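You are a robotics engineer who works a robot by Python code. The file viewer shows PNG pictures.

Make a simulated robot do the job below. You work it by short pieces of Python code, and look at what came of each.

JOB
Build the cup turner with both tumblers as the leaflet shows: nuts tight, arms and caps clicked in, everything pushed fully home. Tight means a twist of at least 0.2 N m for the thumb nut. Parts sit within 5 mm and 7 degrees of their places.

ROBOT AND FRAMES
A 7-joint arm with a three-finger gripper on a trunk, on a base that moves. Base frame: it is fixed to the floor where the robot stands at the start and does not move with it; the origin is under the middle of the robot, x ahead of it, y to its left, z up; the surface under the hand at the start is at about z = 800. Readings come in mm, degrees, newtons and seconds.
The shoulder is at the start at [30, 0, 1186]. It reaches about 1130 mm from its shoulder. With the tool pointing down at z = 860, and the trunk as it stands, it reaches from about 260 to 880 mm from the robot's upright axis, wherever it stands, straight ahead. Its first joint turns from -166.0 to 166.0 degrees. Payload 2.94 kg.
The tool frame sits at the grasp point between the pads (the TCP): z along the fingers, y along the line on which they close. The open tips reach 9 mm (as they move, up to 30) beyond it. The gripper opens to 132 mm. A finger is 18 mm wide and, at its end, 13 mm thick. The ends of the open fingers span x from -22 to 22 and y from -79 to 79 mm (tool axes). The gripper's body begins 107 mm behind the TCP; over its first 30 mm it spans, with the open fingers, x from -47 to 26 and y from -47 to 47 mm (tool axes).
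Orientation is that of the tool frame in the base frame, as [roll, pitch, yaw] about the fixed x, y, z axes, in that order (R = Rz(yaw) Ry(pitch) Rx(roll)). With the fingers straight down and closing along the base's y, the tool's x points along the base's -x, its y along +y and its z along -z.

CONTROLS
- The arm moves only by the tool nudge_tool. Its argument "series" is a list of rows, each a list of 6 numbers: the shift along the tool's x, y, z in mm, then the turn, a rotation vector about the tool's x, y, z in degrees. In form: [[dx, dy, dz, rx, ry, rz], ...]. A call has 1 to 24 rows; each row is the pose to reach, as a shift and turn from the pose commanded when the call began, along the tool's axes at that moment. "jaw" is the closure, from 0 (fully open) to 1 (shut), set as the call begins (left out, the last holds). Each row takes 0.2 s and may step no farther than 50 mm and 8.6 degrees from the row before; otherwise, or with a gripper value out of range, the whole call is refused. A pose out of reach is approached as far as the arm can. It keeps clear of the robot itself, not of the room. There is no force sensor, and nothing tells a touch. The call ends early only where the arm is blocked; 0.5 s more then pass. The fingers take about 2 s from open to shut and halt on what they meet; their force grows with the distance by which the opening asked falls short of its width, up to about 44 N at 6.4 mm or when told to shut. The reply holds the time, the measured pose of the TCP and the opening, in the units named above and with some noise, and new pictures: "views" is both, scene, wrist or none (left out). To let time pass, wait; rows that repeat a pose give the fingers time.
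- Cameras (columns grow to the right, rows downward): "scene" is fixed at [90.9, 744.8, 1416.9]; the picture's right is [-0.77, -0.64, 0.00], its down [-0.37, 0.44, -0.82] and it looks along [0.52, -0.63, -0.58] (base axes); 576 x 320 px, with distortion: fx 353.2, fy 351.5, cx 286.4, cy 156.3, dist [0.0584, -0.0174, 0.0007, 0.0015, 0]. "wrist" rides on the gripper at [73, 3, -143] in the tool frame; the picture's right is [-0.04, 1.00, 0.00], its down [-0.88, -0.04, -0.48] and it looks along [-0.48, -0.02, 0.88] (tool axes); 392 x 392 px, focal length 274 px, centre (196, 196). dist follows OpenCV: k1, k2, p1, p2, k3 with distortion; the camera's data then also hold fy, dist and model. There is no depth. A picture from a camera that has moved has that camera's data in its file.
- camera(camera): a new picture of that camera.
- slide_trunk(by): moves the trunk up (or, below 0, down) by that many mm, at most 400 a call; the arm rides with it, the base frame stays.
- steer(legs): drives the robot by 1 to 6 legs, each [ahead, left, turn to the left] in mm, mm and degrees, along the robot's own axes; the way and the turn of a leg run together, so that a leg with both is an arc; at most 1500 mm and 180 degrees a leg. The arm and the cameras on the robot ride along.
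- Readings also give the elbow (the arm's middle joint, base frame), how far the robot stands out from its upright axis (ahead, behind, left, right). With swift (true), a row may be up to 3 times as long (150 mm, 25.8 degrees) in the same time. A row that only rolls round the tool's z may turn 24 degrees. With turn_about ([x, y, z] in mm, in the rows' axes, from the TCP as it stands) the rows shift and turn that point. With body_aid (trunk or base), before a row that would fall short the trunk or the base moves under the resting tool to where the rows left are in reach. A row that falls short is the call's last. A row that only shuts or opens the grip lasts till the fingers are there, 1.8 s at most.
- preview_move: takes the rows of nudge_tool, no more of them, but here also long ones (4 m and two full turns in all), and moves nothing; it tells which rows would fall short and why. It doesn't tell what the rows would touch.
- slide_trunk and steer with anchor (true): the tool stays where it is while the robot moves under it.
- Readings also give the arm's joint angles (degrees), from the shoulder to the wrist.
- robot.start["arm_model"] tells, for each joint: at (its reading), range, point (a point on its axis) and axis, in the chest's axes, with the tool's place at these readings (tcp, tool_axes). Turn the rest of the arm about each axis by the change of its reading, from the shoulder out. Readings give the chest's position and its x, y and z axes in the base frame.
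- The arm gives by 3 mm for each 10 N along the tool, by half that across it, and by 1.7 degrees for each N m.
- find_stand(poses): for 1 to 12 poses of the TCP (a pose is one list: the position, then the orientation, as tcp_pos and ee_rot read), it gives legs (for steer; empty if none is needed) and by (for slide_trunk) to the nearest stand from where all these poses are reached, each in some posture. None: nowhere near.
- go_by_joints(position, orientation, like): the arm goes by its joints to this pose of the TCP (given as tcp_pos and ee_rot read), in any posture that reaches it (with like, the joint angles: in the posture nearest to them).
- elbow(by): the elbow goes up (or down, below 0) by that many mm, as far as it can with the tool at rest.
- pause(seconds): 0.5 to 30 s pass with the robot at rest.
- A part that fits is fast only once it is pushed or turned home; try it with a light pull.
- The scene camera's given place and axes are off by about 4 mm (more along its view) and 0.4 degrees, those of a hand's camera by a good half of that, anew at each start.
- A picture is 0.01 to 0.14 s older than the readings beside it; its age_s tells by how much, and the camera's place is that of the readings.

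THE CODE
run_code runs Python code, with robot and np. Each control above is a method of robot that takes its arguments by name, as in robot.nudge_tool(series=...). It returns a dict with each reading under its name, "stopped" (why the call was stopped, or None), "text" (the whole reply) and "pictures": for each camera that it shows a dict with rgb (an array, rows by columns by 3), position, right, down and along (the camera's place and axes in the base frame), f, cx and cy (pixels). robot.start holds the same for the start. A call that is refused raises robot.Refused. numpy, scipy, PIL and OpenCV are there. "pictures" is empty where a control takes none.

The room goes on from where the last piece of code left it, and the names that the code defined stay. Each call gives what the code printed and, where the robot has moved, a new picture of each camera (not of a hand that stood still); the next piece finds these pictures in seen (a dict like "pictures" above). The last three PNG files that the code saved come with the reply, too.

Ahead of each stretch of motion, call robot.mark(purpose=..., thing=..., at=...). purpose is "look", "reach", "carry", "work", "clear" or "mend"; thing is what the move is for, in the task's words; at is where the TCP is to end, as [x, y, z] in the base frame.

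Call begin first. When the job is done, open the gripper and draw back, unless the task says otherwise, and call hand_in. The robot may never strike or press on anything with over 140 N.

Request:
begin()

```text
The code runs in /workdir/runs/start0.
time: 0.0
tcp_pos: [492.2, -72.3, 1061.6]
ee_rot: [180.0, -0.1, -179.9]
opening: 132.0
joint angles: [9.2, 1.3, 25.0, 108.4, 0.0, 45.3, -9.2]
elbow: [171.0, -23.7, 1592.2]
trunk travel left (down, up): [-250.0, 290.0]
robot x, y, heading: [-0.2, -3.0, 0.0]
stands out: [551.0, 270.0, 273.0, 270.0]
chest position: [4.3, 0.3, 1185.5]
chest axes: [[1.0, 0.0, -0.0036], [0.0, 1.0, -0.0005], [0.0036, 0.0005, 1.0]]
at 0 s; pictures: scene, wrist
```

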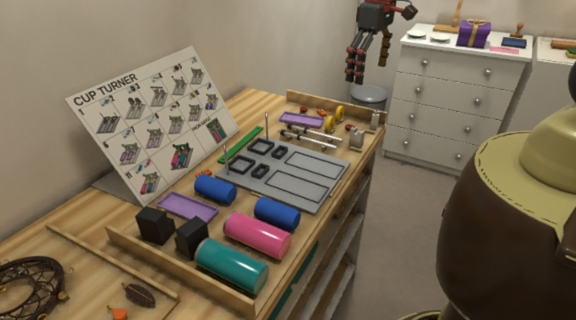

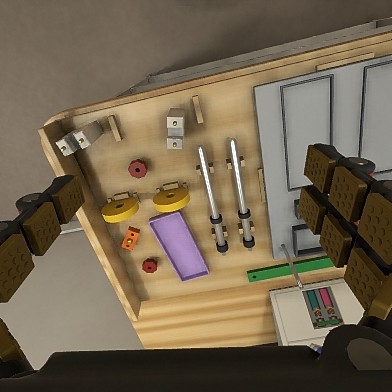

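```python
import numpy as np, cv2, json
from PIL import Image
print(robot.start.keys())
for k,v in robot.start.items():
    if k!='pictures': print(k, v)
for c,p in robot.start['pictures'].items():
    print(c,{k:v for k,v in p.items() if k!='rgb'}, p['rgb'].shape)
s=robot.start['pictures']['scene']['rgb']
Image.fromarray(s).resize((1728,960),Image.LANCZOS).save('s0.png')
Image.fromarray(s[30:220,50:260]).resize((1470,1330),Image.LANCZOS).save('s1.png')
Image.fromarray(robot.start['pictures']['wrist']['rgb']).resize((1176,1176),Image.LANCZOS).save('w0.png')
print([m for m in dir(robot) if not m.startswith('_')])
```

```text
dict_keys(['stopped', 'text', 'time', 'tcp_pos', 'ee_rot', 'opening', 'joint angles', 'elbow', 'trunk travel left (down, up)', 'robot x, y, heading', 'stands out', 'chest position', 'chest axes', 'pictures', 'arm_model'])
stopped None
text time: 0.0
tcp_pos: [492.2, -72.3, 1061.6]
ee_rot: [180.0, -0.1, -179.9]
opening: 132.0
joint angles: [9.2, 1.3, 25.0, 108.4, 0.0, 45.3, -9.2]
elbow: [171.0, -23.7, 1592.2]
trunk travel left (down, up): [-250.0, 290.0]
robot x, y, heading: [-0.2, -3.0, 0.0]
stands out: [551.0, 270.0, 273.0, 270.0]
chest position: [4.3, 0.3, 1185.5]
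chest axes: [[1.0, 0.0, -0.0036], [0.0, 1.0, -0.0005], [0.0036, 0.0005, 1.0]]
time 0.0
tcp_pos [492.2, -72.3, 1061.6]
ee_rot [180.0, -0.1, -179.9]
opening 132.0
joint angles [9.2, 1.3, 25.0, 108.4, 0.0, 45.3, -9.2]
elbow [171.0, -23.7, 1592.2]
trunk travel left (down, up) [-250.0, 290.0]
robot x, y, heading [-0.2, -3.0, 0.0]
stands out [551.0, 270.0, 273.0, 270.0]
chest position [4.3, 0.3, 1185.5]
chest axes [[1.0, 0.0, -0.0036], [0.0, 1.0, -0.0005], [0.0036, 0.0005, 1.0]]
arm_model {'at': [9.18, 1.25, 24.95, 108.38, 0.03, 45.27, -9.2], 'range': [[-164.0, 164.0], [-84.0, 118.0], [-26.0, 95.0], [2.0, 147.0], [-164.0, 164.0], [-115.0, 115.0], [-172.0, 172.0]], 'point': [[26.4, -0.5, -176.8], [25.7, -0.5, 1.2], [29.8, -1.4, 224.7], [163.4, -23.2, 407.5], [285.3, -42.8, 344.8], [483.4, -74.6, 148.4], [483.8, -74.6, 78.4]], 'axis': [[0.0036, 0.0005, -1.0], [0.1595, 0.9872, 0.001], [0.1595, 0.9872, 0.001], [0.1595, 0.9872, 0.001], [0.7056, -0.1133, -0.6995], [0.1598, 0.9871, 0.0014], [0.0061, 0.0004, -1.0]], 'slides': [False, False, False, False, False, False, False], 'tcp': [485.0, -74.5, -119.6], 'tool_axes': [[-1.0, 0.0, -0.0061], [0.0, 1.0, 0.0004], [0.0061, 0.0004, -1.0]]}
scene {'position': array([  90.9,  744.8, 1416.9]), 'right': array([-0.7704, -0.6375,  0.    ]), 'down': array([-0.3679,  0.4447, -0.8166]), 'along': array([ 0.5206, -0.6292, -0.5771]), 'f': 353.2, 'cx': 286.4, 'cy': 156.3, 'fy': 351.5, 'dist': array([ 0.0584, -0.0174,  0.0007,  0.0015,  0.    ]), 'model': 'radial', 'age_s': 0.09} (320, 576, 3)
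wrist {'position': array([ 420.5,  -69.4, 1204. ]), 'right': array([ 4.410e-02,  9.991e-01, -4.000e-04]), 'down': array([ 0.8789, -0.0386,  0.4754]), 'along': array([ 0.4749, -0.0212, -0.8798]), 'f': 274.3, 'cx': 196.0, 'cy': 196.0, 'age_s': 0.088} (392, 392, 3)
['Refused', 'start']
at 0 s; pictures: s0.png, s1.png, w0.png
```

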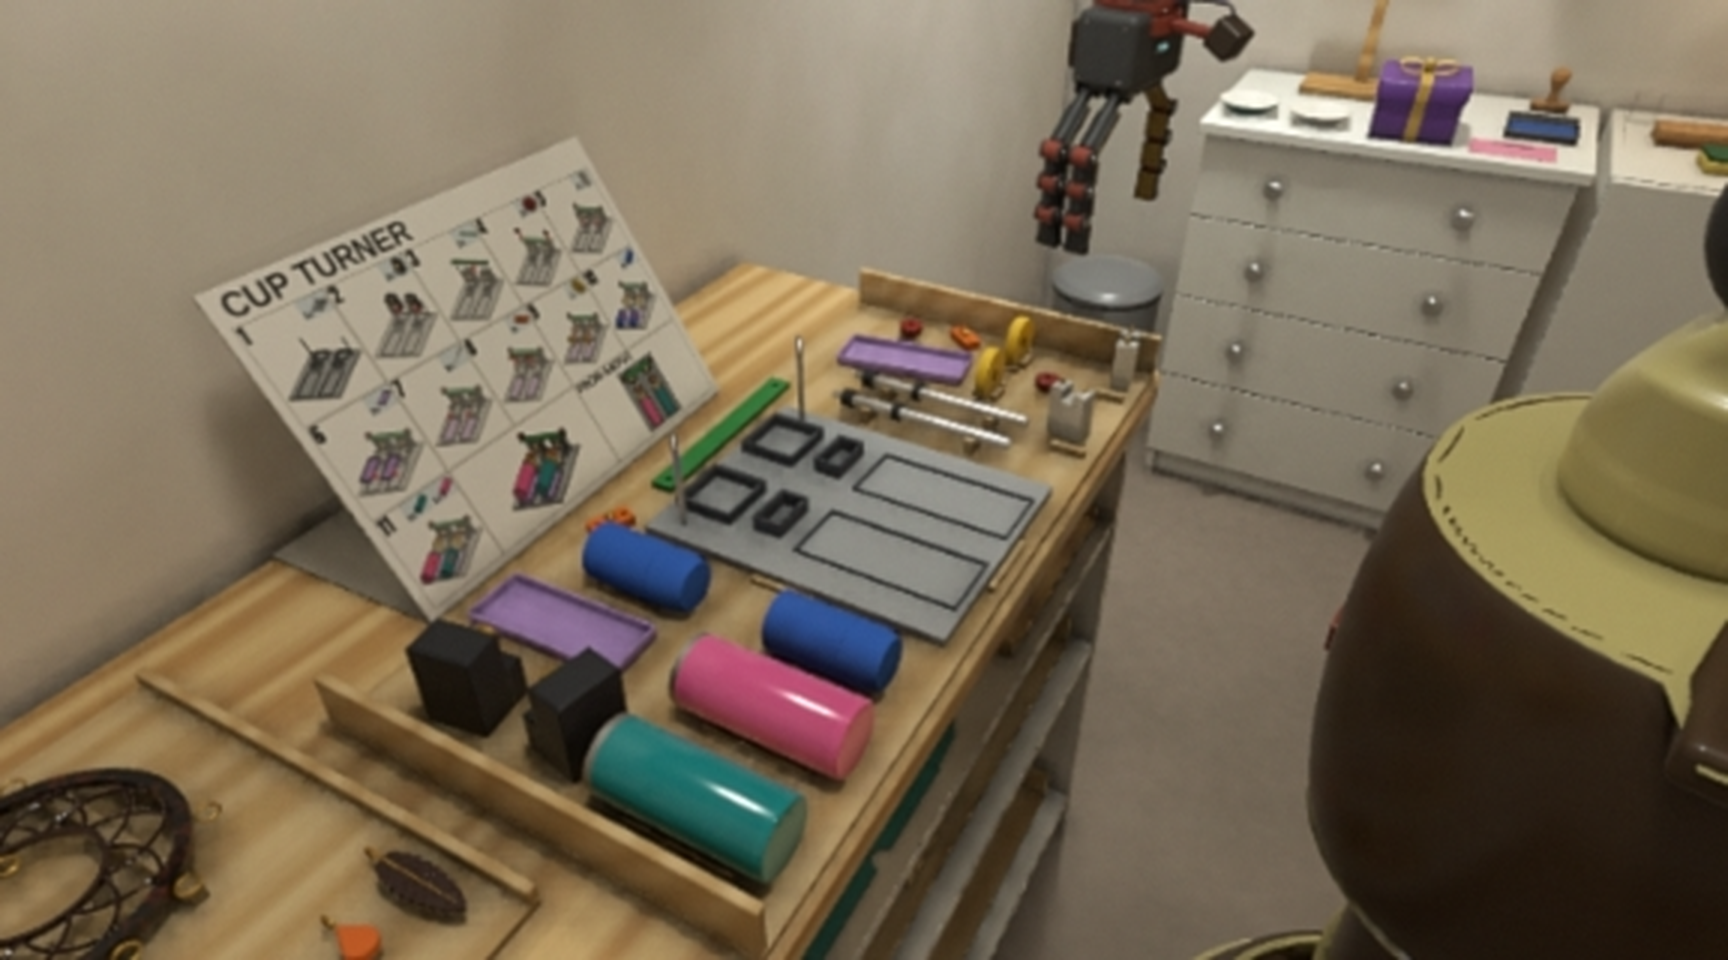

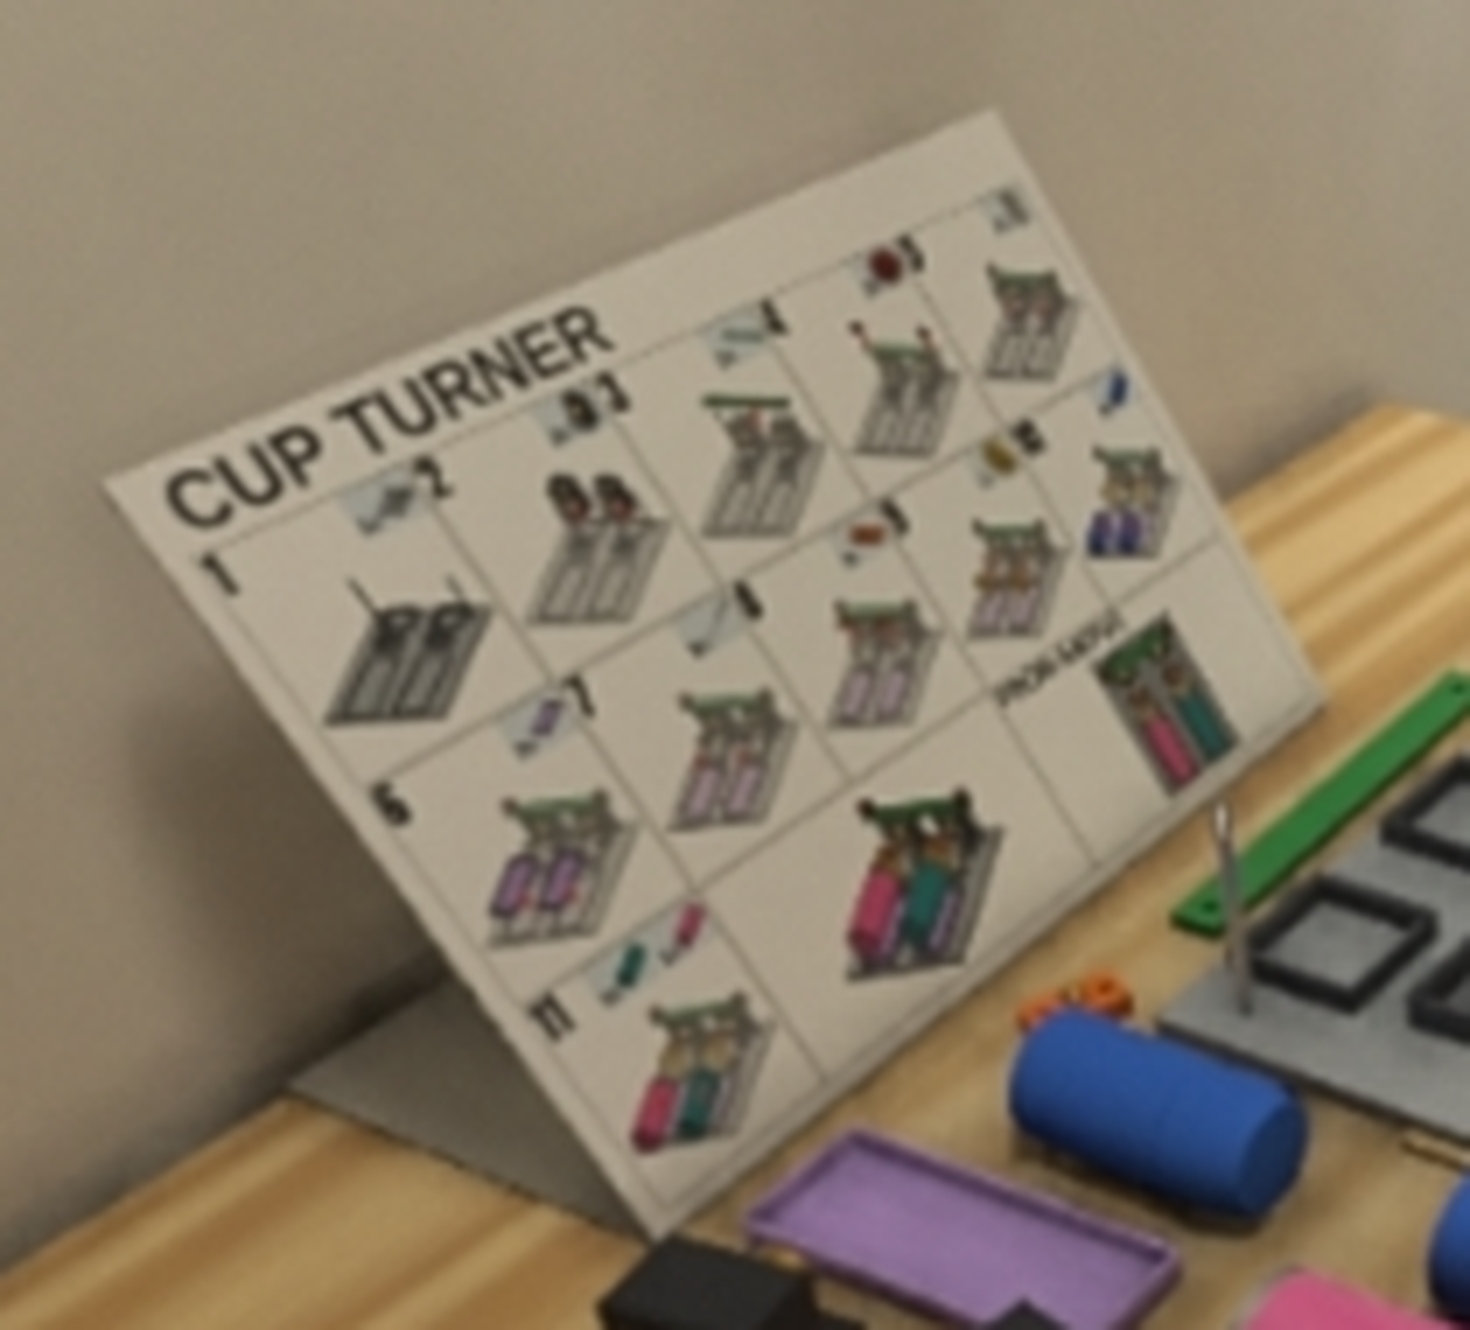

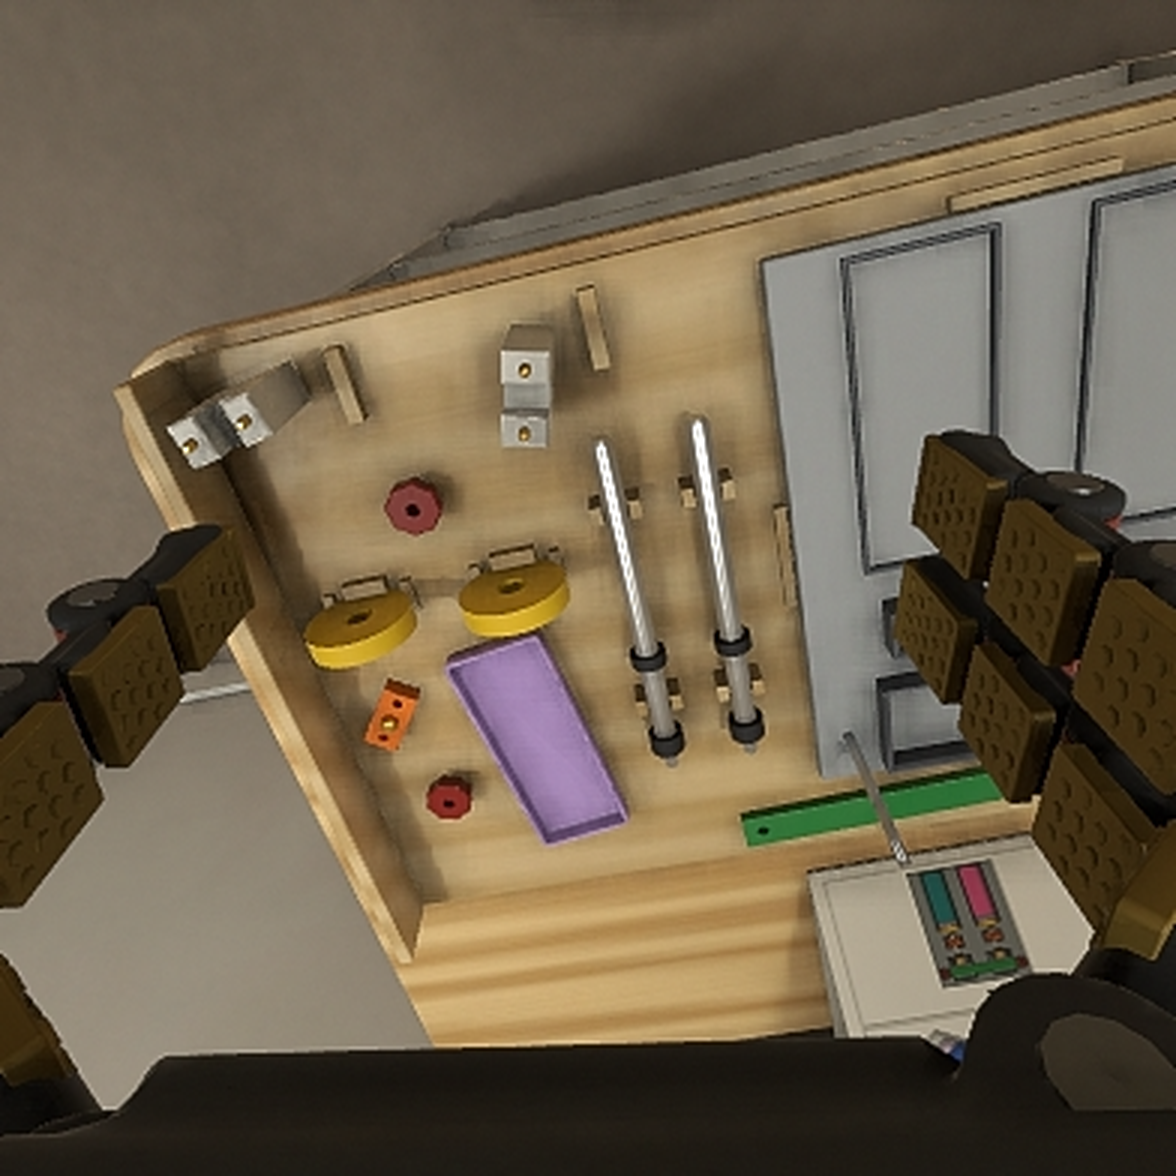

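```python
from scipy.spatial.transform import Rotation as Rot
import pickle, time
def Kd(p):
    K=np.array([[p['f'],0,p['cx']],[0,p.get('fy',p['f']),p['cy']],[0,0,1.]])
    return K,np.array(p.get('dist',np.zeros(5)),float)
def Rc(p):
    M=np.stack([p['right'],p['down'],p['along']],1).astype(float)
    u,_,vt=np.linalg.svd(M); return u@vt
def ray(p,u,v):
    K,d=Kd(p); n=cv2.undistortPoints(np.array([[[u,v]]],float),K,d)[0,0]
    r=Rc(p)@np.array([n[0],n[1],1.]); return r/np.linalg.norm(r)
def onz(p,u,v,z):
    r=ray(p,u,v); o=np.array(p['position'],float); return o+r*(z-o[2])/r[2]
def proj(p,P):
    K,d=Kd(p); P=np.atleast_2d(np.array(P,float)); C=(P-p['position'])@Rc(p)
    uv,_=cv2.projectPoints(C.reshape(-1,1,3),np.zeros(3),np.zeros(3),K,d); return uv.reshape(-1,2)
def tri(*obs):
    A=np.zeros((3,3));b=np.zeros(3)
    for p,u,v in obs:
        r=ray(p,u,v);M=np.eye(3)-np.outer(r,r);A+=M;b+=M@p['position']
    X=np.linalg.solve(A,b)
    return X,[np.round(proj(p,X)[0]-[u,v],1) for p,u,v in obs]
def shot(cam,n=8):
    ps=[robot.camera(camera=cam)['pictures'][cam] for i in range(n)]
    p=dict(ps[-1]); p['rgb']=np.mean([q['rgb'].astype(float) for q in ps],0).round().astype(np.uint8)
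    for k in ['position','right','down','along']: p[k]=np.mean([q[k] for q in ps],0)
    p['all']=ps
    return p
r=robot.camera(camera='scene'); print(r['text'])
S0=shot('scene',16); W0=shot('wrist',16)
print(robot.camera(camera='wrist')['text'])
a=np.array([q['rgb'] for q in S0['all']],float); print(a.std(0).mean())
a=np.array([q['rgb'] for q in W0['all']],float); print(a.std(0).mean()); print([q['position'] for q in W0['all'][:5]])
def crop(p,u0,v0,u1,v1,s,name,grid=None,pts=None,gam=1.0):
    im=p['rgb'] if isinstance(p,dict) else p
    if gam!=1.0: im=(255*(im/255.)**gam).astype(np.uint8)
    c=im[v0:v1,u0:u1]; big=cv2.resize(c,None,fx=s,fy=s,interpolation=cv2.INTER_CUBIC)
    if grid:
        for u in range((u0+grid-1)//grid*grid,u1,grid):
            x=int((u-u0+.5)*s); cv2.line(big,(x,0),(x,8),(255,255,0),1); cv2.putText(big,str(u),(x-12,20),0,0.4,(255,255,0),1)
            for v in range((v0+grid-1)//grid*grid,v1,grid):
                cv2.circle(big,(x,int((v-v0+.5)*s)),1,(0,255,255),-1)
        for v in range((v0+grid-1)//grid*grid,v1,grid):
            y=int((v-v0+.5)*s); cv2.line(big,(0,y),(8,y),(255,255,0),1); cv2.putText(big,str(v),(10,y+4),0,0.4,(255,255,0),1)
    if pts is not None:
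        for u,v in pts: cv2.drawMarker(big,(int((u-u0+.5)*s),int((v-v0+.5)*s)),(255,0,255),cv2.MARKER_CROSS,9,1)
    Image.fromarray(big).save(name); return big
crop(S0,130,140,330,310,7,'a.png',10)
crop(S0,200,80,400,220,8,'b.png',10)
crop(W0,40,60,392,340,4,'c.png',20)
```

```text
taken
taken
0.7457392094054706
4.9481673980053555
[array([ 420.5,  -69.4, 1204. ]), array([ 420.5,  -69.4, 1204. ]), array([ 420.5,  -69.4, 1204. ]), array([ 420.5,  -69.4, 1204. ]), array([ 420.5,  -69.4, 1204. ])]
at 0 s; pictures: a.png, b.png, c.png
```

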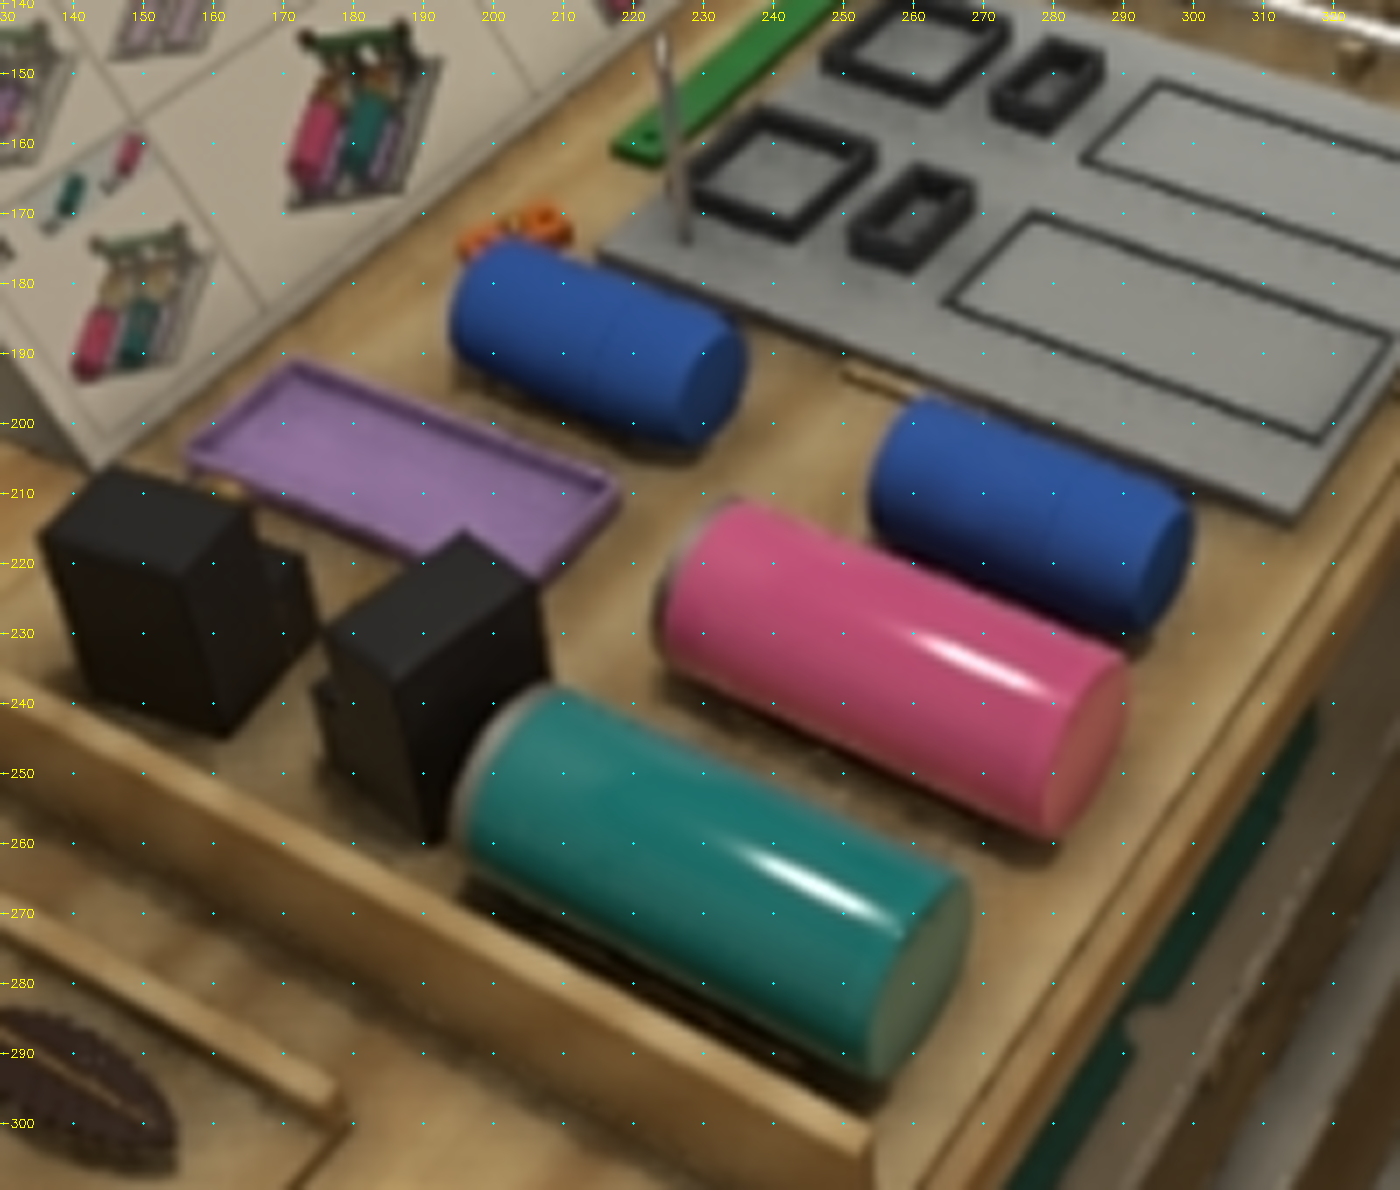

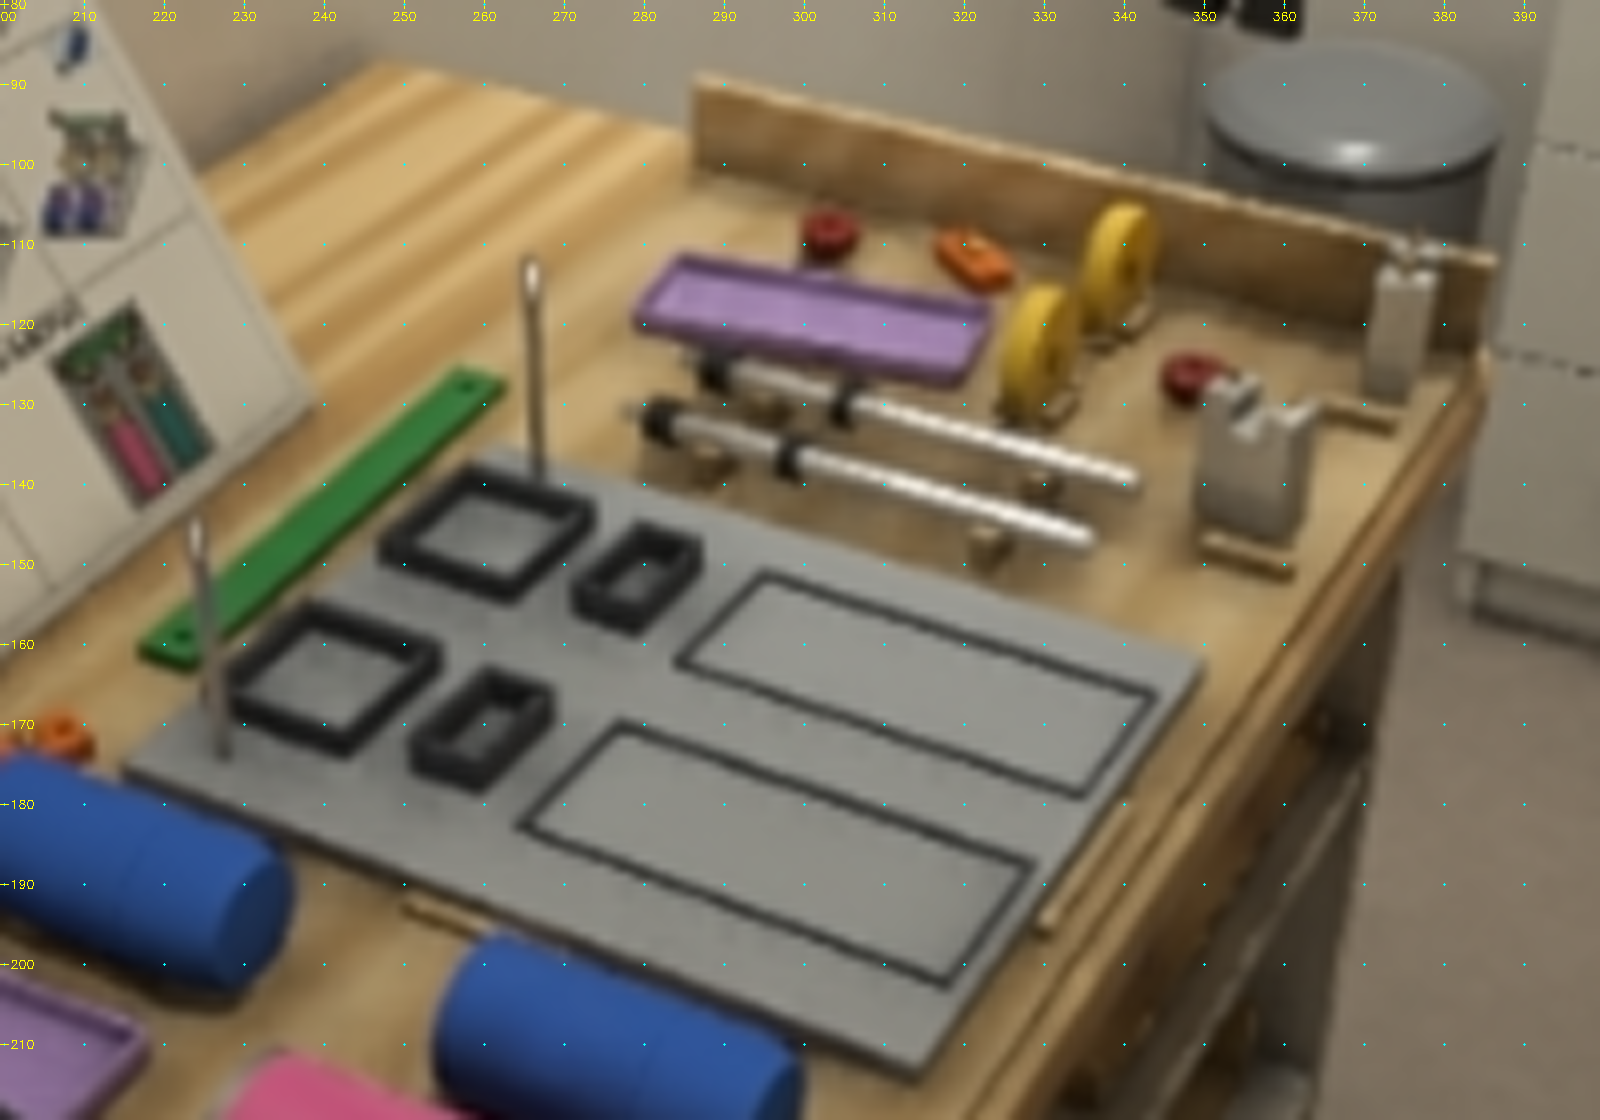

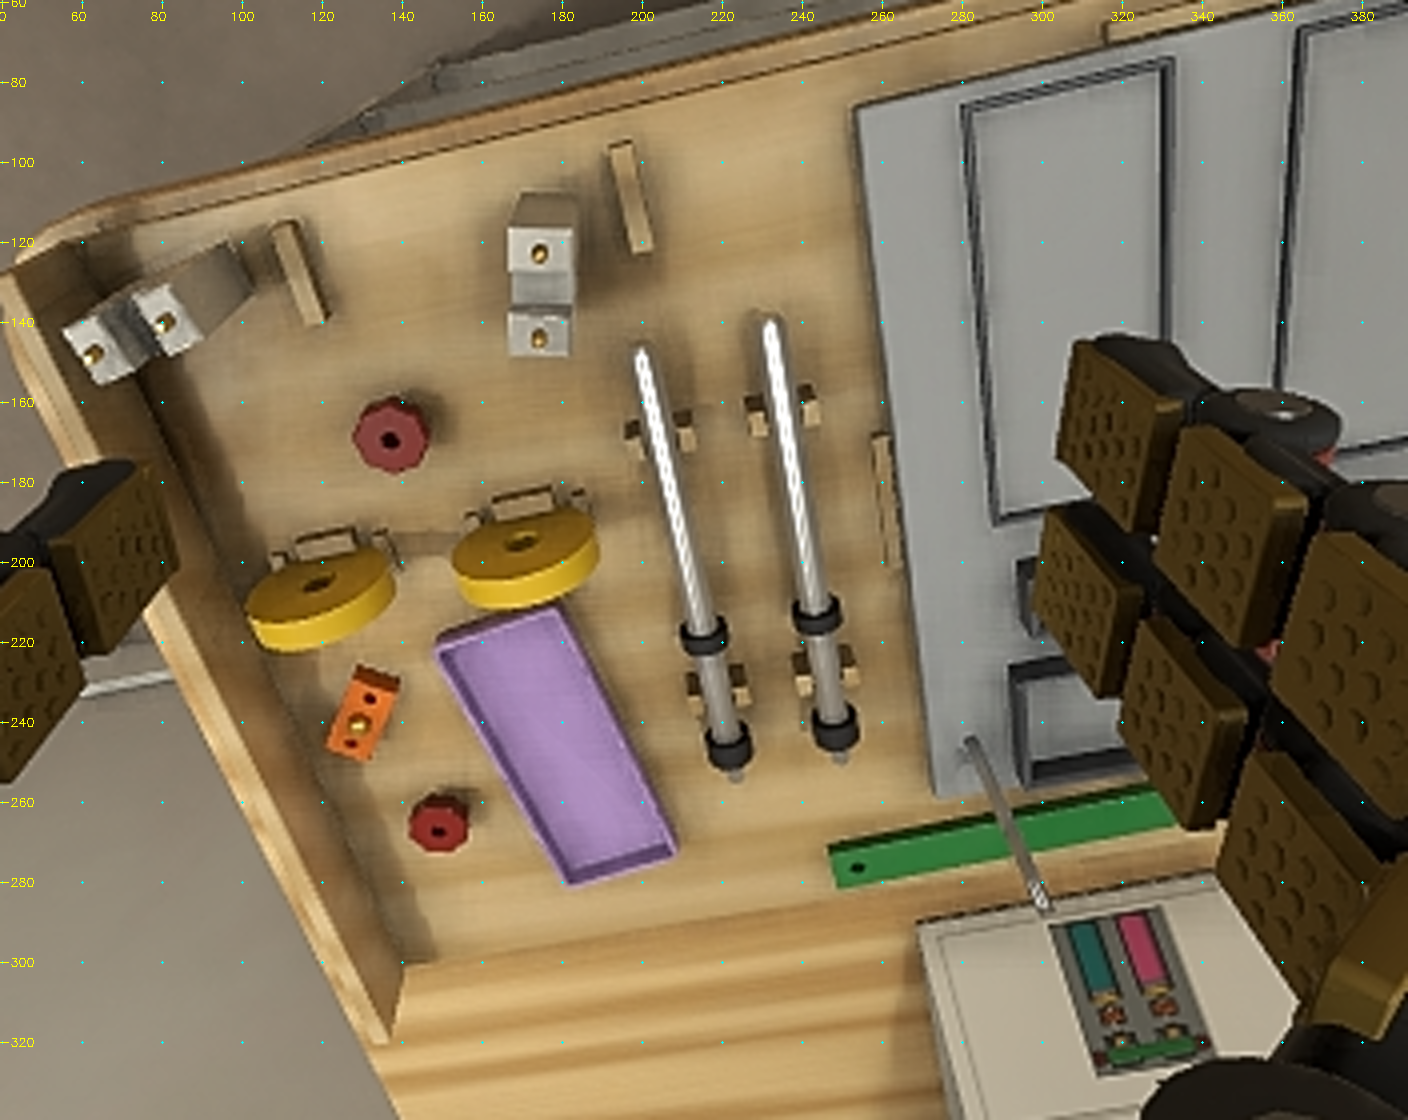

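```python
np.set_printoptions(precision=1,suppress=True,linewidth=160)
pts={'plateFR':((350,162),(253,86)),'plateBR':((262,134.5),(273,259)),'studRtop':((266,111.5),(301,287)),'studRbot':((267,139.5),(281.5,244)),
'barholeR':((257.8,127.5),(253.7,276.3)),'nutA':((348.5,125.5),(137,169.5)),'nutB':((303,107.5),(149,267.3)),'leafLR':((239,129.5),(268.5,290)),
'trayframeFR':((344,166),(280,86)),'trayframeFL':((335,179.3),(332,74.5)),'trayframeBR':((295,151),(288,190)),
'rod1tip':((336,146.5),(231.5,138)),'rod2tip':((341.5,139.2),(199.5,146.5)),'wallBtop':((286.5,89),(135,320))}
for k,(a,b) in pts.items():
    X,e=tri((S0,*a),(W0,*b)); print(k,X,e)
for k,uv in {'plateFL':(314,213),'plateBL':(215,175.5),'studLbot':(227.5,174.5)}.items(): print(k,onz(S0,*uv,810))
for k,uv in {'leafLL':(143,206.5),'leafLR':(239,129.5),'barL':(222,159),'motor1':(161.5,245),'motor2':(191,260),'teal':(253,293),'pink':(279,259)}.items(): print(k,onz(S0,*uv,803))
```

```text
plateFR [468.6   3.  822.4] [array([0.4, 0.1]), array([0.3, 0.9])]
plateBR [762.2  54.6 823.3] [array([0.2, 0.2]), array([0.1, 0.5])]
studRtop [728.6  67.3 922. ] [array([0.3, 0.4]), array([0.2, 1.1])]
studRbot [729.4  66.6 823.1] [array([0.3, 0.3]), array([0.2, 0.8])]
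barholeR [809.9  23.8 816.9] [array([0.2, 0.3]), array([0.1, 0.7])]
nutA [ 576.4 -163.7  827.6] [array([0.3, 0.1]), array([0.3, 0.7])]
nutB [ 769.5 -170.4  827. ] [array([0.3, 0.3]), array([0.1, 0.9])]
leafLR [863.1  59.3 804.2] [array([0.4, 0.6]), array([0.2, 1.2])]
trayframeFR [468.9  36.4 827.5] [array([0.2, 0.1]), array([0.1, 0.5])]
trayframeFL [457.4 100.6 826.3] [array([-0.1, -0.1]), array([-0.1, -0.3])]
trayframeBR [620.5  64.2 826.6] [array([0.1, 0.1]), array([0.1, 0.3])]
rod1tip [534.  -24.8 833. ] [array([0.6, 0.3]), array([0.4, 1.4])]
rod2tip [543.7 -69.5 833.2] [array([0.5, 0.2]), array([0.4, 1. ])]
wallBtop [ 876.9 -207.   854.5] [array([0.2, 0.4]), array([-0.,  1.])]
plateFL [434.7 224.6 810. ]
plateBL [731.4 279.8 810. ]
studLbot [708.2 254.9 810. ]
leafLL [781.2 470.4 803. ]
leafLR [868.2  56.2 803. ]
barL [783.4 208.5 803. ]
motor1 [640.1 513.3 803. ]
motor2 [557.  497.9 803. ]
teal [401.5 470.9 803. ]
pink [414.9 378.  803. ]
at 0 s; pictures: none, as the robot has not moved
```

```python
from scipy.optimize import least_squares
def leafpts(x):
    LL=np.array([x[0],x[1],x[2]]); a=np.radians(x[3]); t=np.radians(x[4])
    ex=np.array([np.sin(a),-np.cos(a),0]); fw=np.array([np.cos(a),np.sin(a),0]); ey=fw*np.cos(t)+np.array([0,0,np.sin(t)])
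    return LL,ex,ey,x[5],x[6]
def res(x):
    LL,ex,ey,w,h=leafpts(x)
    P=[LL,LL+w*ex,LL+h*ey,LL+w*ex+h*ey]
    return np.r_[(proj(S0,P)-[(143,206.5),(239,129.5),(64.7,98.5),(192,45.5)]).ravel(),(proj(W0,P[1])-[268.5,290]).ravel()]
o=least_squares(res,[781,470,803,10,45,420,297]); print(o.x,o.fun)
LL,ex,ey,w,h=leafpts(o.x); LEAF=(LL,ex,ey,w,h); print(LEAF, np.cross(ex,ey))
def rect(p,O,ex,ey,w,h,s,interp=cv2.INTER_CUBIC):
    X,Y=np.meshgrid((np.arange(int(w*s))+.5)/s,h-(np.arange(int(h*s))+.5)/s)
    P=O+X[...,None]*ex+Y[...,None]*ey
    K,d=Kd(p); C=(P-p['position'])@Rc(p); x=C[...,0]/C[...,2]; y=C[...,1]/C[...,2]
    r2=x*x+y*y; k=1+d[0]*r2+d[1]*r2*r2
    xd=x*k+2*d[2]*x*y+d[3]*(r2+2*x*x); yd=y*k+d[2]*(r2+2*y*y)+2*d[3]*x*y
    mu=(K[0,0]*xd+K[0,2]).astype(np.float32); mv=(K[1,1]*yd+K[1,2]).astype(np.float32)
    mu[C[...,2]<=0]=-100
    return cv2.remap(p['rgb'],mu,mv,interp)
Image.fromarray(rect(S0,LL,ex,ey,w,h,3.5)).save('a.png')
# top view of bench
a=np.radians(10.); U=np.array([np.cos(a),np.sin(a),0]); V=np.array([-np.sin(a),np.cos(a),0]); Z=np.array([0,0,1.])
im=rect(S0,np.array([350,600,815.]),np.array([0,-1,0.]),np.array([1,0,0.]),950,600,1.6)
for x in range(400,951,100):
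    for y in range(-300,601,100):
        c=(int((600-y)*1.6),int((950-x)*1.6)); cv2.circle(im,c,2,(0,255,255),-1); cv2.putText(im,f'{x},{y}',c,0,.4,(255,255,255),1)
Image.fromarray(im).save('b.png')
```

```text
[780.2 470.7 803.4  11.3  59.9 419.7 301.3] [ 0.1  0.1  0.6  0.8 -0.  -0.2  0.1  0.2  0.1  0.6]
(array([780.2, 470.7, 803.4]), array([ 0.2, -1. ,  0. ]), array([0.5, 0.1, 0.9]), np.float64(419.6902686607357), np.float64(301.2581397747798)) [-0.8 -0.2  0.5]
at 0 s; pictures: a.png, b.png
```

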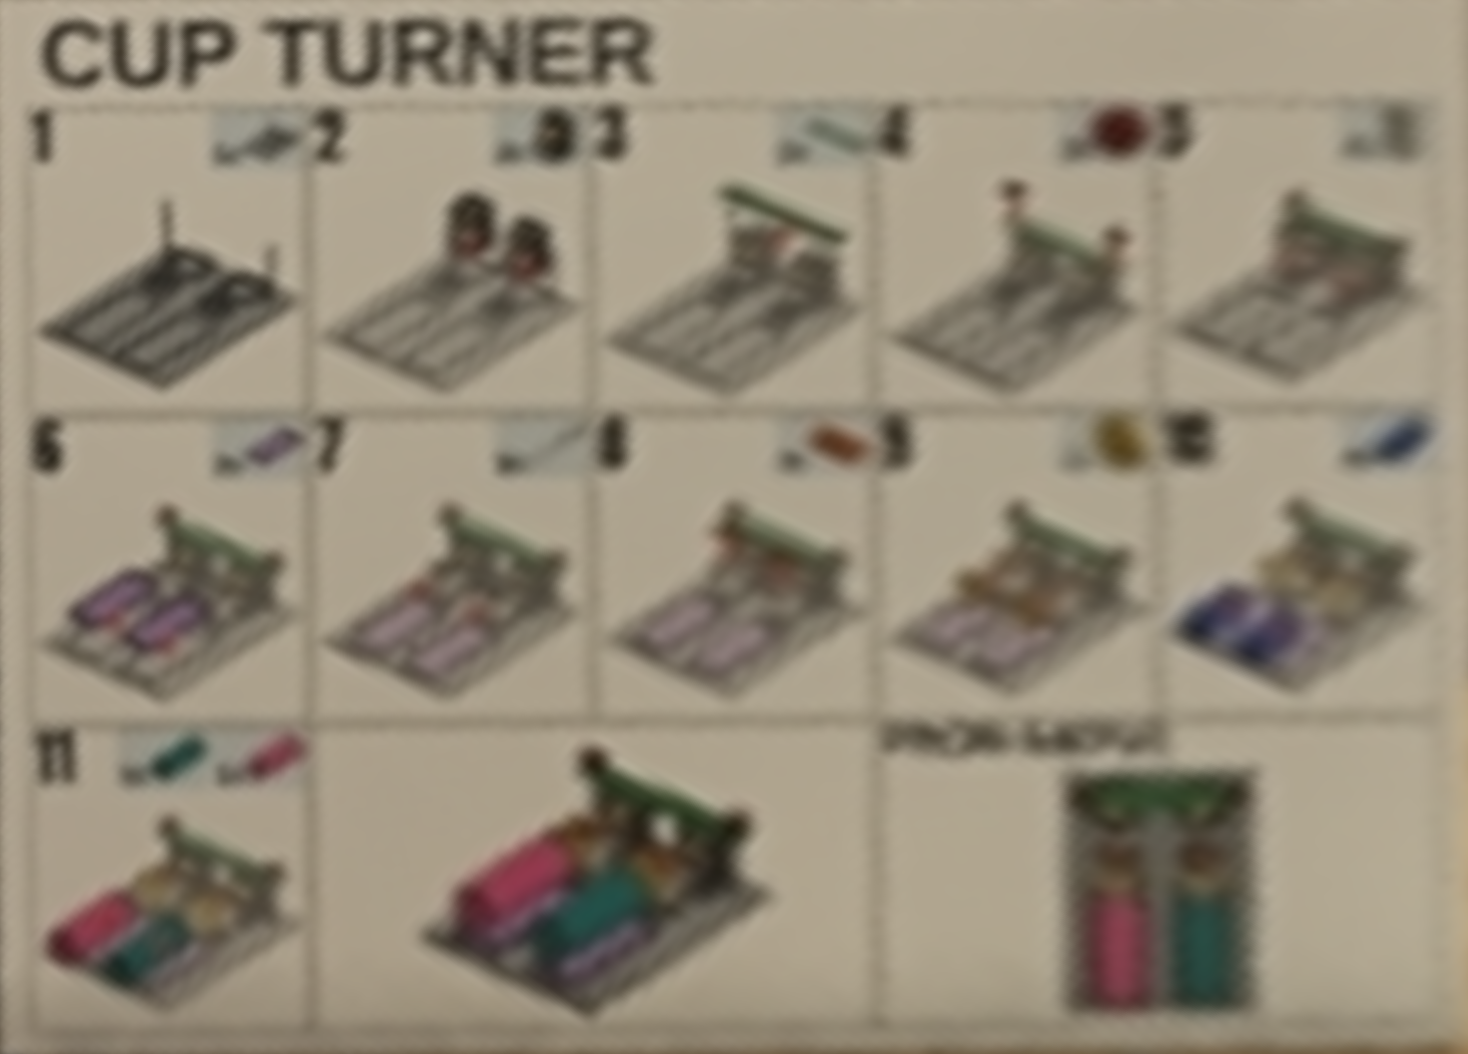

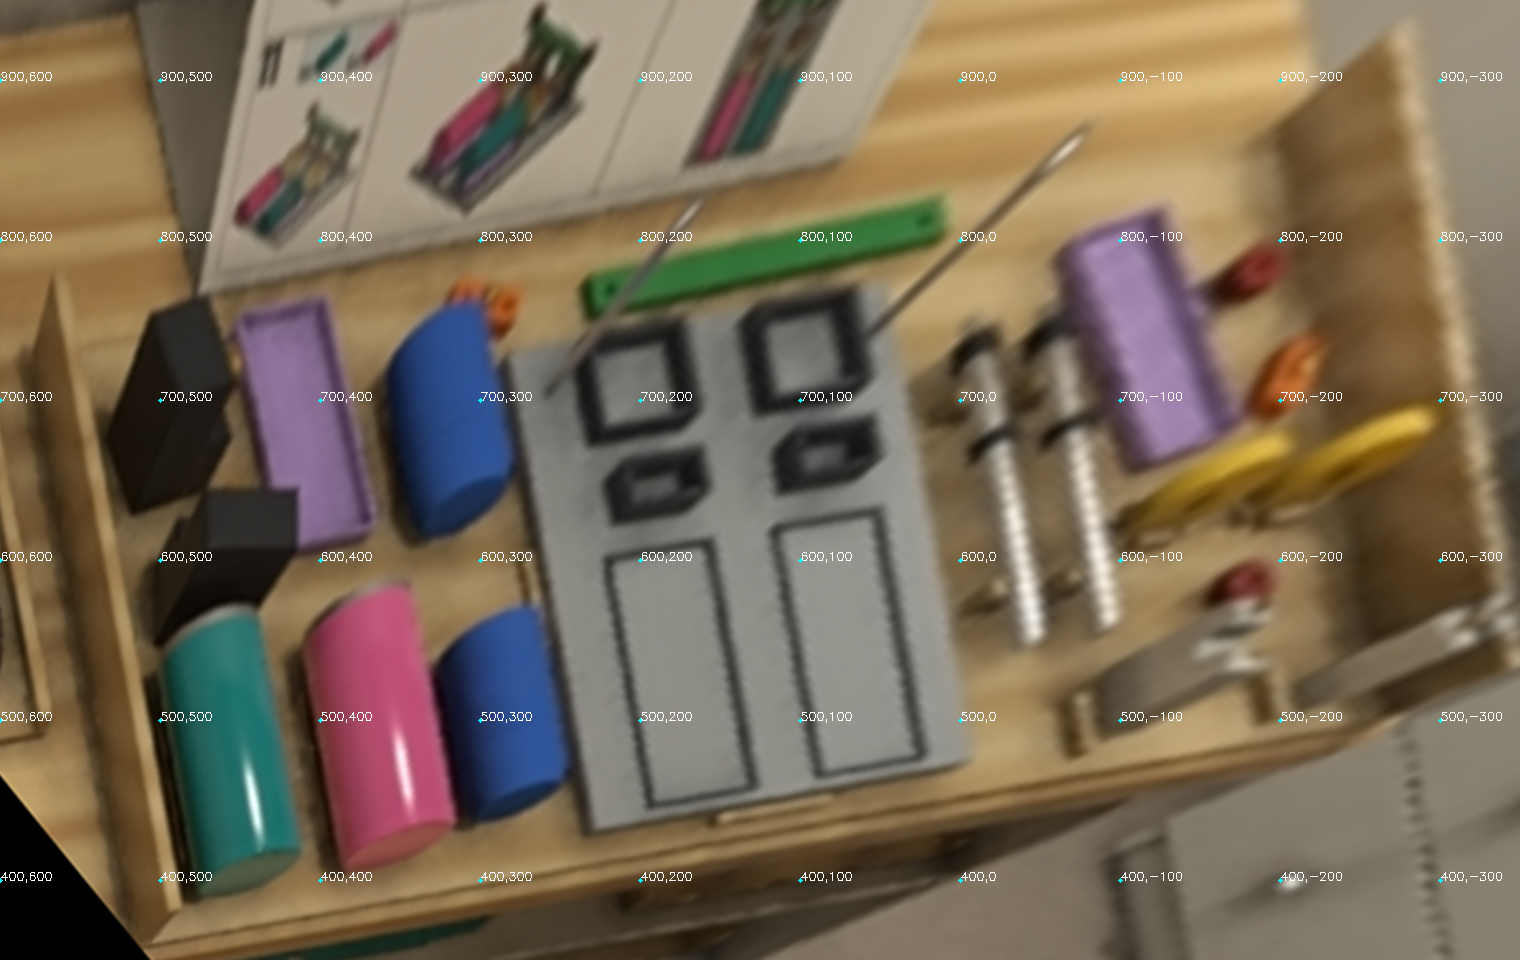

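```python
def Rm(e): return Rot.from_euler('xyz',e,degrees=True).as_matrix()
def eul(R): return Rot.from_matrix(R).as_euler('xyz',degrees=True)
def rv(v): return Rot.from_rotvec(np.array(v,float),degrees=True).as_matrix()
def Rz(a): return rv([0,0,a])
RD=np.diag([-1.,1,-1])
def down(yaw,tilt=0.,side=0.):
    # yaw about base z; tilt>0: fingers point forward (away from camera side)
    return Rz(yaw)@rv([side,0,0])@rv([0,-tilt,0])@RD
class St: pass
st=St(); st.p=np.array(robot.start['tcp_pos'],float); st.R=Rm(robot.start['ee_rot']); st.last=robot.start; st.jaw=0.
st.mp=st.p.copy(); st.mR=st.R.copy()
CAMp=st.R.T@(W0['position']-st.p); CAMR=st.R.T@Rc(W0); print(CAMp,np.round(CAMR,4).tolist())
def upd(r):
    st.last=r; st.mp=np.array(r['tcp_pos'],float); st.mR=Rm(r['ee_rot'])
def dense(wps,blend):
    # wps: list of (p,R); corners rounded
    P=[np.array(w[0],float) for w in wps]; Rs=[Rot.from_matrix(w[1]) for w in wps]
    def lerp(a,b,t): return (a[0]+(b[0]-a[0])*t, a[1]*Rot.from_rotvec((a[1].inv()*b[1]).as_rotvec()*t))
    N=list(zip(P,Rs)); out=[N[0]]; cur=N[0]
    for i in range(1,len(N)):
        if i<len(N)-1:
            b=blend[i-1] if hasattr(blend,'__len__') else blend
            l0=max(np.linalg.norm(P[i]-P[i-1]),1e-6); l1=max(np.linalg.norm(P[i+1]-P[i]),1e-6)
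            A=lerp(N[i],N[i-1],min(b/l0,.5)); B=lerp(N[i],N[i+1],min(b/l1,.5))
            out+=[lerp(cur,A,t) for t in np.linspace(0,1,41)[1:]]
            out+=[lerp(lerp(A,N[i],t),lerp(N[i],B,t),t) for t in np.linspace(0,1,21)[1:]]; cur=B
        else: out+=[lerp(cur,N[i],t) for t in np.linspace(0,1,41)[1:]]
    return out,lerp
def plan(wps,v=42.,w=7.5,blend=40.,vend=None,v0=None,acc=14.):
    D,lerp=dense([(st.p,st.R)]+list(wps),blend)
    ds=np.array([max(np.linalg.norm(b[0]-a[0]),np.degrees((a[1].inv()*b[1]).magnitude())*v/w,1e-9) for a,b in zip(D[:-1],D[1:])])
    s=np.r_[0,np.cumsum(ds)]; L=s[-1]
    if L<1e-3: return [(D[-1][0],D[-1][1].as_matrix())]
    g=np.linspace(0,L,400); vend=min(v,6.) if vend is None else vend; v0=min(v,8.) if v0 is None else v0
    vel=np.minimum(v,np.minimum(np.sqrt(v0**2+2*acc*g),np.sqrt(vend**2+2*acc*(L-g))))
    T=np.r_[0,np.cumsum(np.diff(g)/(.5*(vel[1:]+vel[:-1])))]; n=max(1,int(np.ceil(T[-1]-1e-6)))
    ss=np.interp(np.arange(1,n+1)*T[-1]/n,T,g); out=[]
    for x in ss:
        i=min(np.searchsorted(s,x,side='right')-1,len(ds)-1); q=lerp(D[i],D[i+1],min(1,(x-s[i])/ds[i])); out.append((q[0],q[1].as_matrix()))
    return out
def rows(poses,p0=None,R0=None):
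    p0=st.p if p0 is None else p0; R0=st.R if R0 is None else R0
    return [[round(float(x),3) for x in np.r_[R0.T@(p-p0),Rot.from_matrix(R0.T@R).as_rotvec(degrees=True)]] for p,R in poses]
def status(tag=''):
    r=st.last; e=st.mp-st.p; er=Rot.from_matrix(st.mR@st.R.T).as_rotvec(degrees=True)
    print(tag,'t',r['time'],'tcp',st.mp,'err',e,'rot err',np.round(er,2).tolist(),'open',r['opening'],'J',r['joint angles'],'STOP '+str(r['stopped']) if r['stopped'] else '')
LOG=[]
def run(poses,jaw=None,quiet=False,**kw):
    i=0
    while i<len(poses):
        ch=poses[i:i+24]; a=dict(series=rows(ch),**kw)
        if jaw is not None and i==0: a['jaw']=float(jaw); st.jaw=float(jaw)
        r=robot.nudge_tool(**a); upd(r); st.p,st.R=np.array(ch[-1][0],float),ch[-1][1]; i+=24
        LOG.append((r['time'],st.p.copy(),st.R.copy(),st.mp.copy(),st.mR.copy(),r['opening'],r['stopped']))
        if r['stopped']:
            print(r['text']); status(); st.p,st.R=st.mp.copy(),st.mR.copy(); raise RuntimeError('stopped: '+str(r['stopped']))
    if not quiet: status()
    return r
def go(*wps,jaw=None,quiet=False,**kw): return run(plan(wps,**kw),jaw,quiet)
def prev(*wps):
    r=robot.preview_move(series=rows(wps)); print(r['text'])
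def mark(purpose,thing,at): robot.mark(purpose=purpose,thing=thing,at=[round(float(x),1) for x in at])
PICS={}
def wshot(name,n=10):
    p=shot('wrist',n); del p['all']; p['tp']=st.mp.copy(); p['tR']=st.mR.copy(); p['cp']=st.p.copy(); p['cR']=st.R.copy(); p['open']=st.last['opening']; PICS[name]=p; return p
def sshot(name,n=6):
    p=shot('scene',n); del p['all']; PICS[name]=p; return p
W0.pop('all');S0.pop('all'); W0['tp']=st.p.copy(); W0['tR']=st.R.copy(); PICS['W0']=W0; PICS['S0']=S0
nrm=np.cross(ex,ey)
def leafview(x,y,D):
    R=down(11.3,31.5); C=LL+x*ex+y*ey+D*nrm; return (C-R@CAMp,R)
v1=leafview(315,170,220); v2=leafview(115,170,220); print(v1[0],v2[0],v1[1]@CAMR[:,2],nrm)
prev(v1,v2)
print(len(plan([v1])))
```

```text
[  71.9    3.  -142.3] [[-0.0458, -0.878, -0.4764], [0.999, -0.0401, -0.0221], [0.0003, -0.4769, 0.8789]]
[872.7 164.9 977.1] [833.5 361.  977.1] [ 0.9  0.1 -0.5] [-0.8 -0.2  0.5]
every row is in reach
13
at 0 s; pictures: scene, wrist
```

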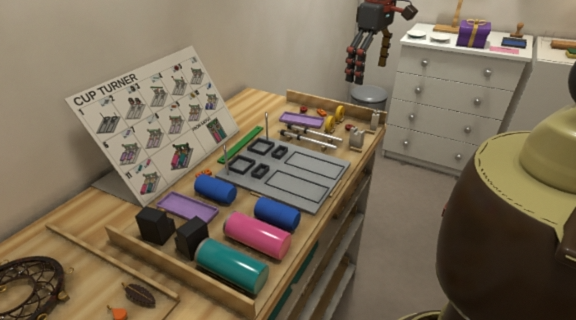

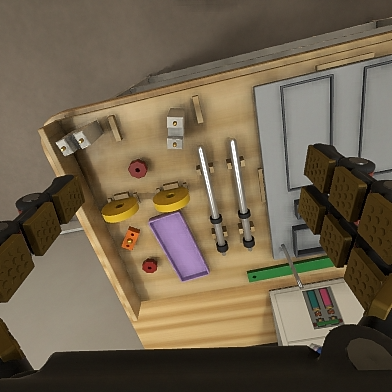

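```python
mark('look','leaflet',v1[0])
go((np.array([645,125,1020.]),down(10,0)),vend=15)
W1=wshot('W1')
print(st.mR.T@(W1['position']-st.mp))
go(v1,v0=15)
W2=wshot('W2',16)
print(st.mR.T@(W2['position']-st.mp))
crop(W1,0,0,392,392,3,'a.png',20)
Image.fromarray(cv2.resize(W2['rgb'][::-1,::-1],None,fx=4,fy=4,interpolation=cv2.INTER_CUBIC)).save('b.png')
```

```text
t 2.9 tcp [ 645.1  124.5 1021.4] err [ 0.1 -0.5  1.4] rot err [-0.1, -0.02, -0.1] open 132.0 J [-11.4, 23.1, 21.3, 84.7, -0.1, 50.5, 1.6] 
[  71.8    4.1 -141.3]
 t 5.0 tcp [872.3 161.4 979.8] err [-0.4 -3.5  2.7] rot err [0.17, 0.03, -0.3] open 132.0 J [-10.7, 39.3, 21.7, 66.4, 1.1, 20.8, -1.2] 
[  72.1    4.5 -141. ]
at 5 s; pictures: scene, wrist, a.png, b.png
```

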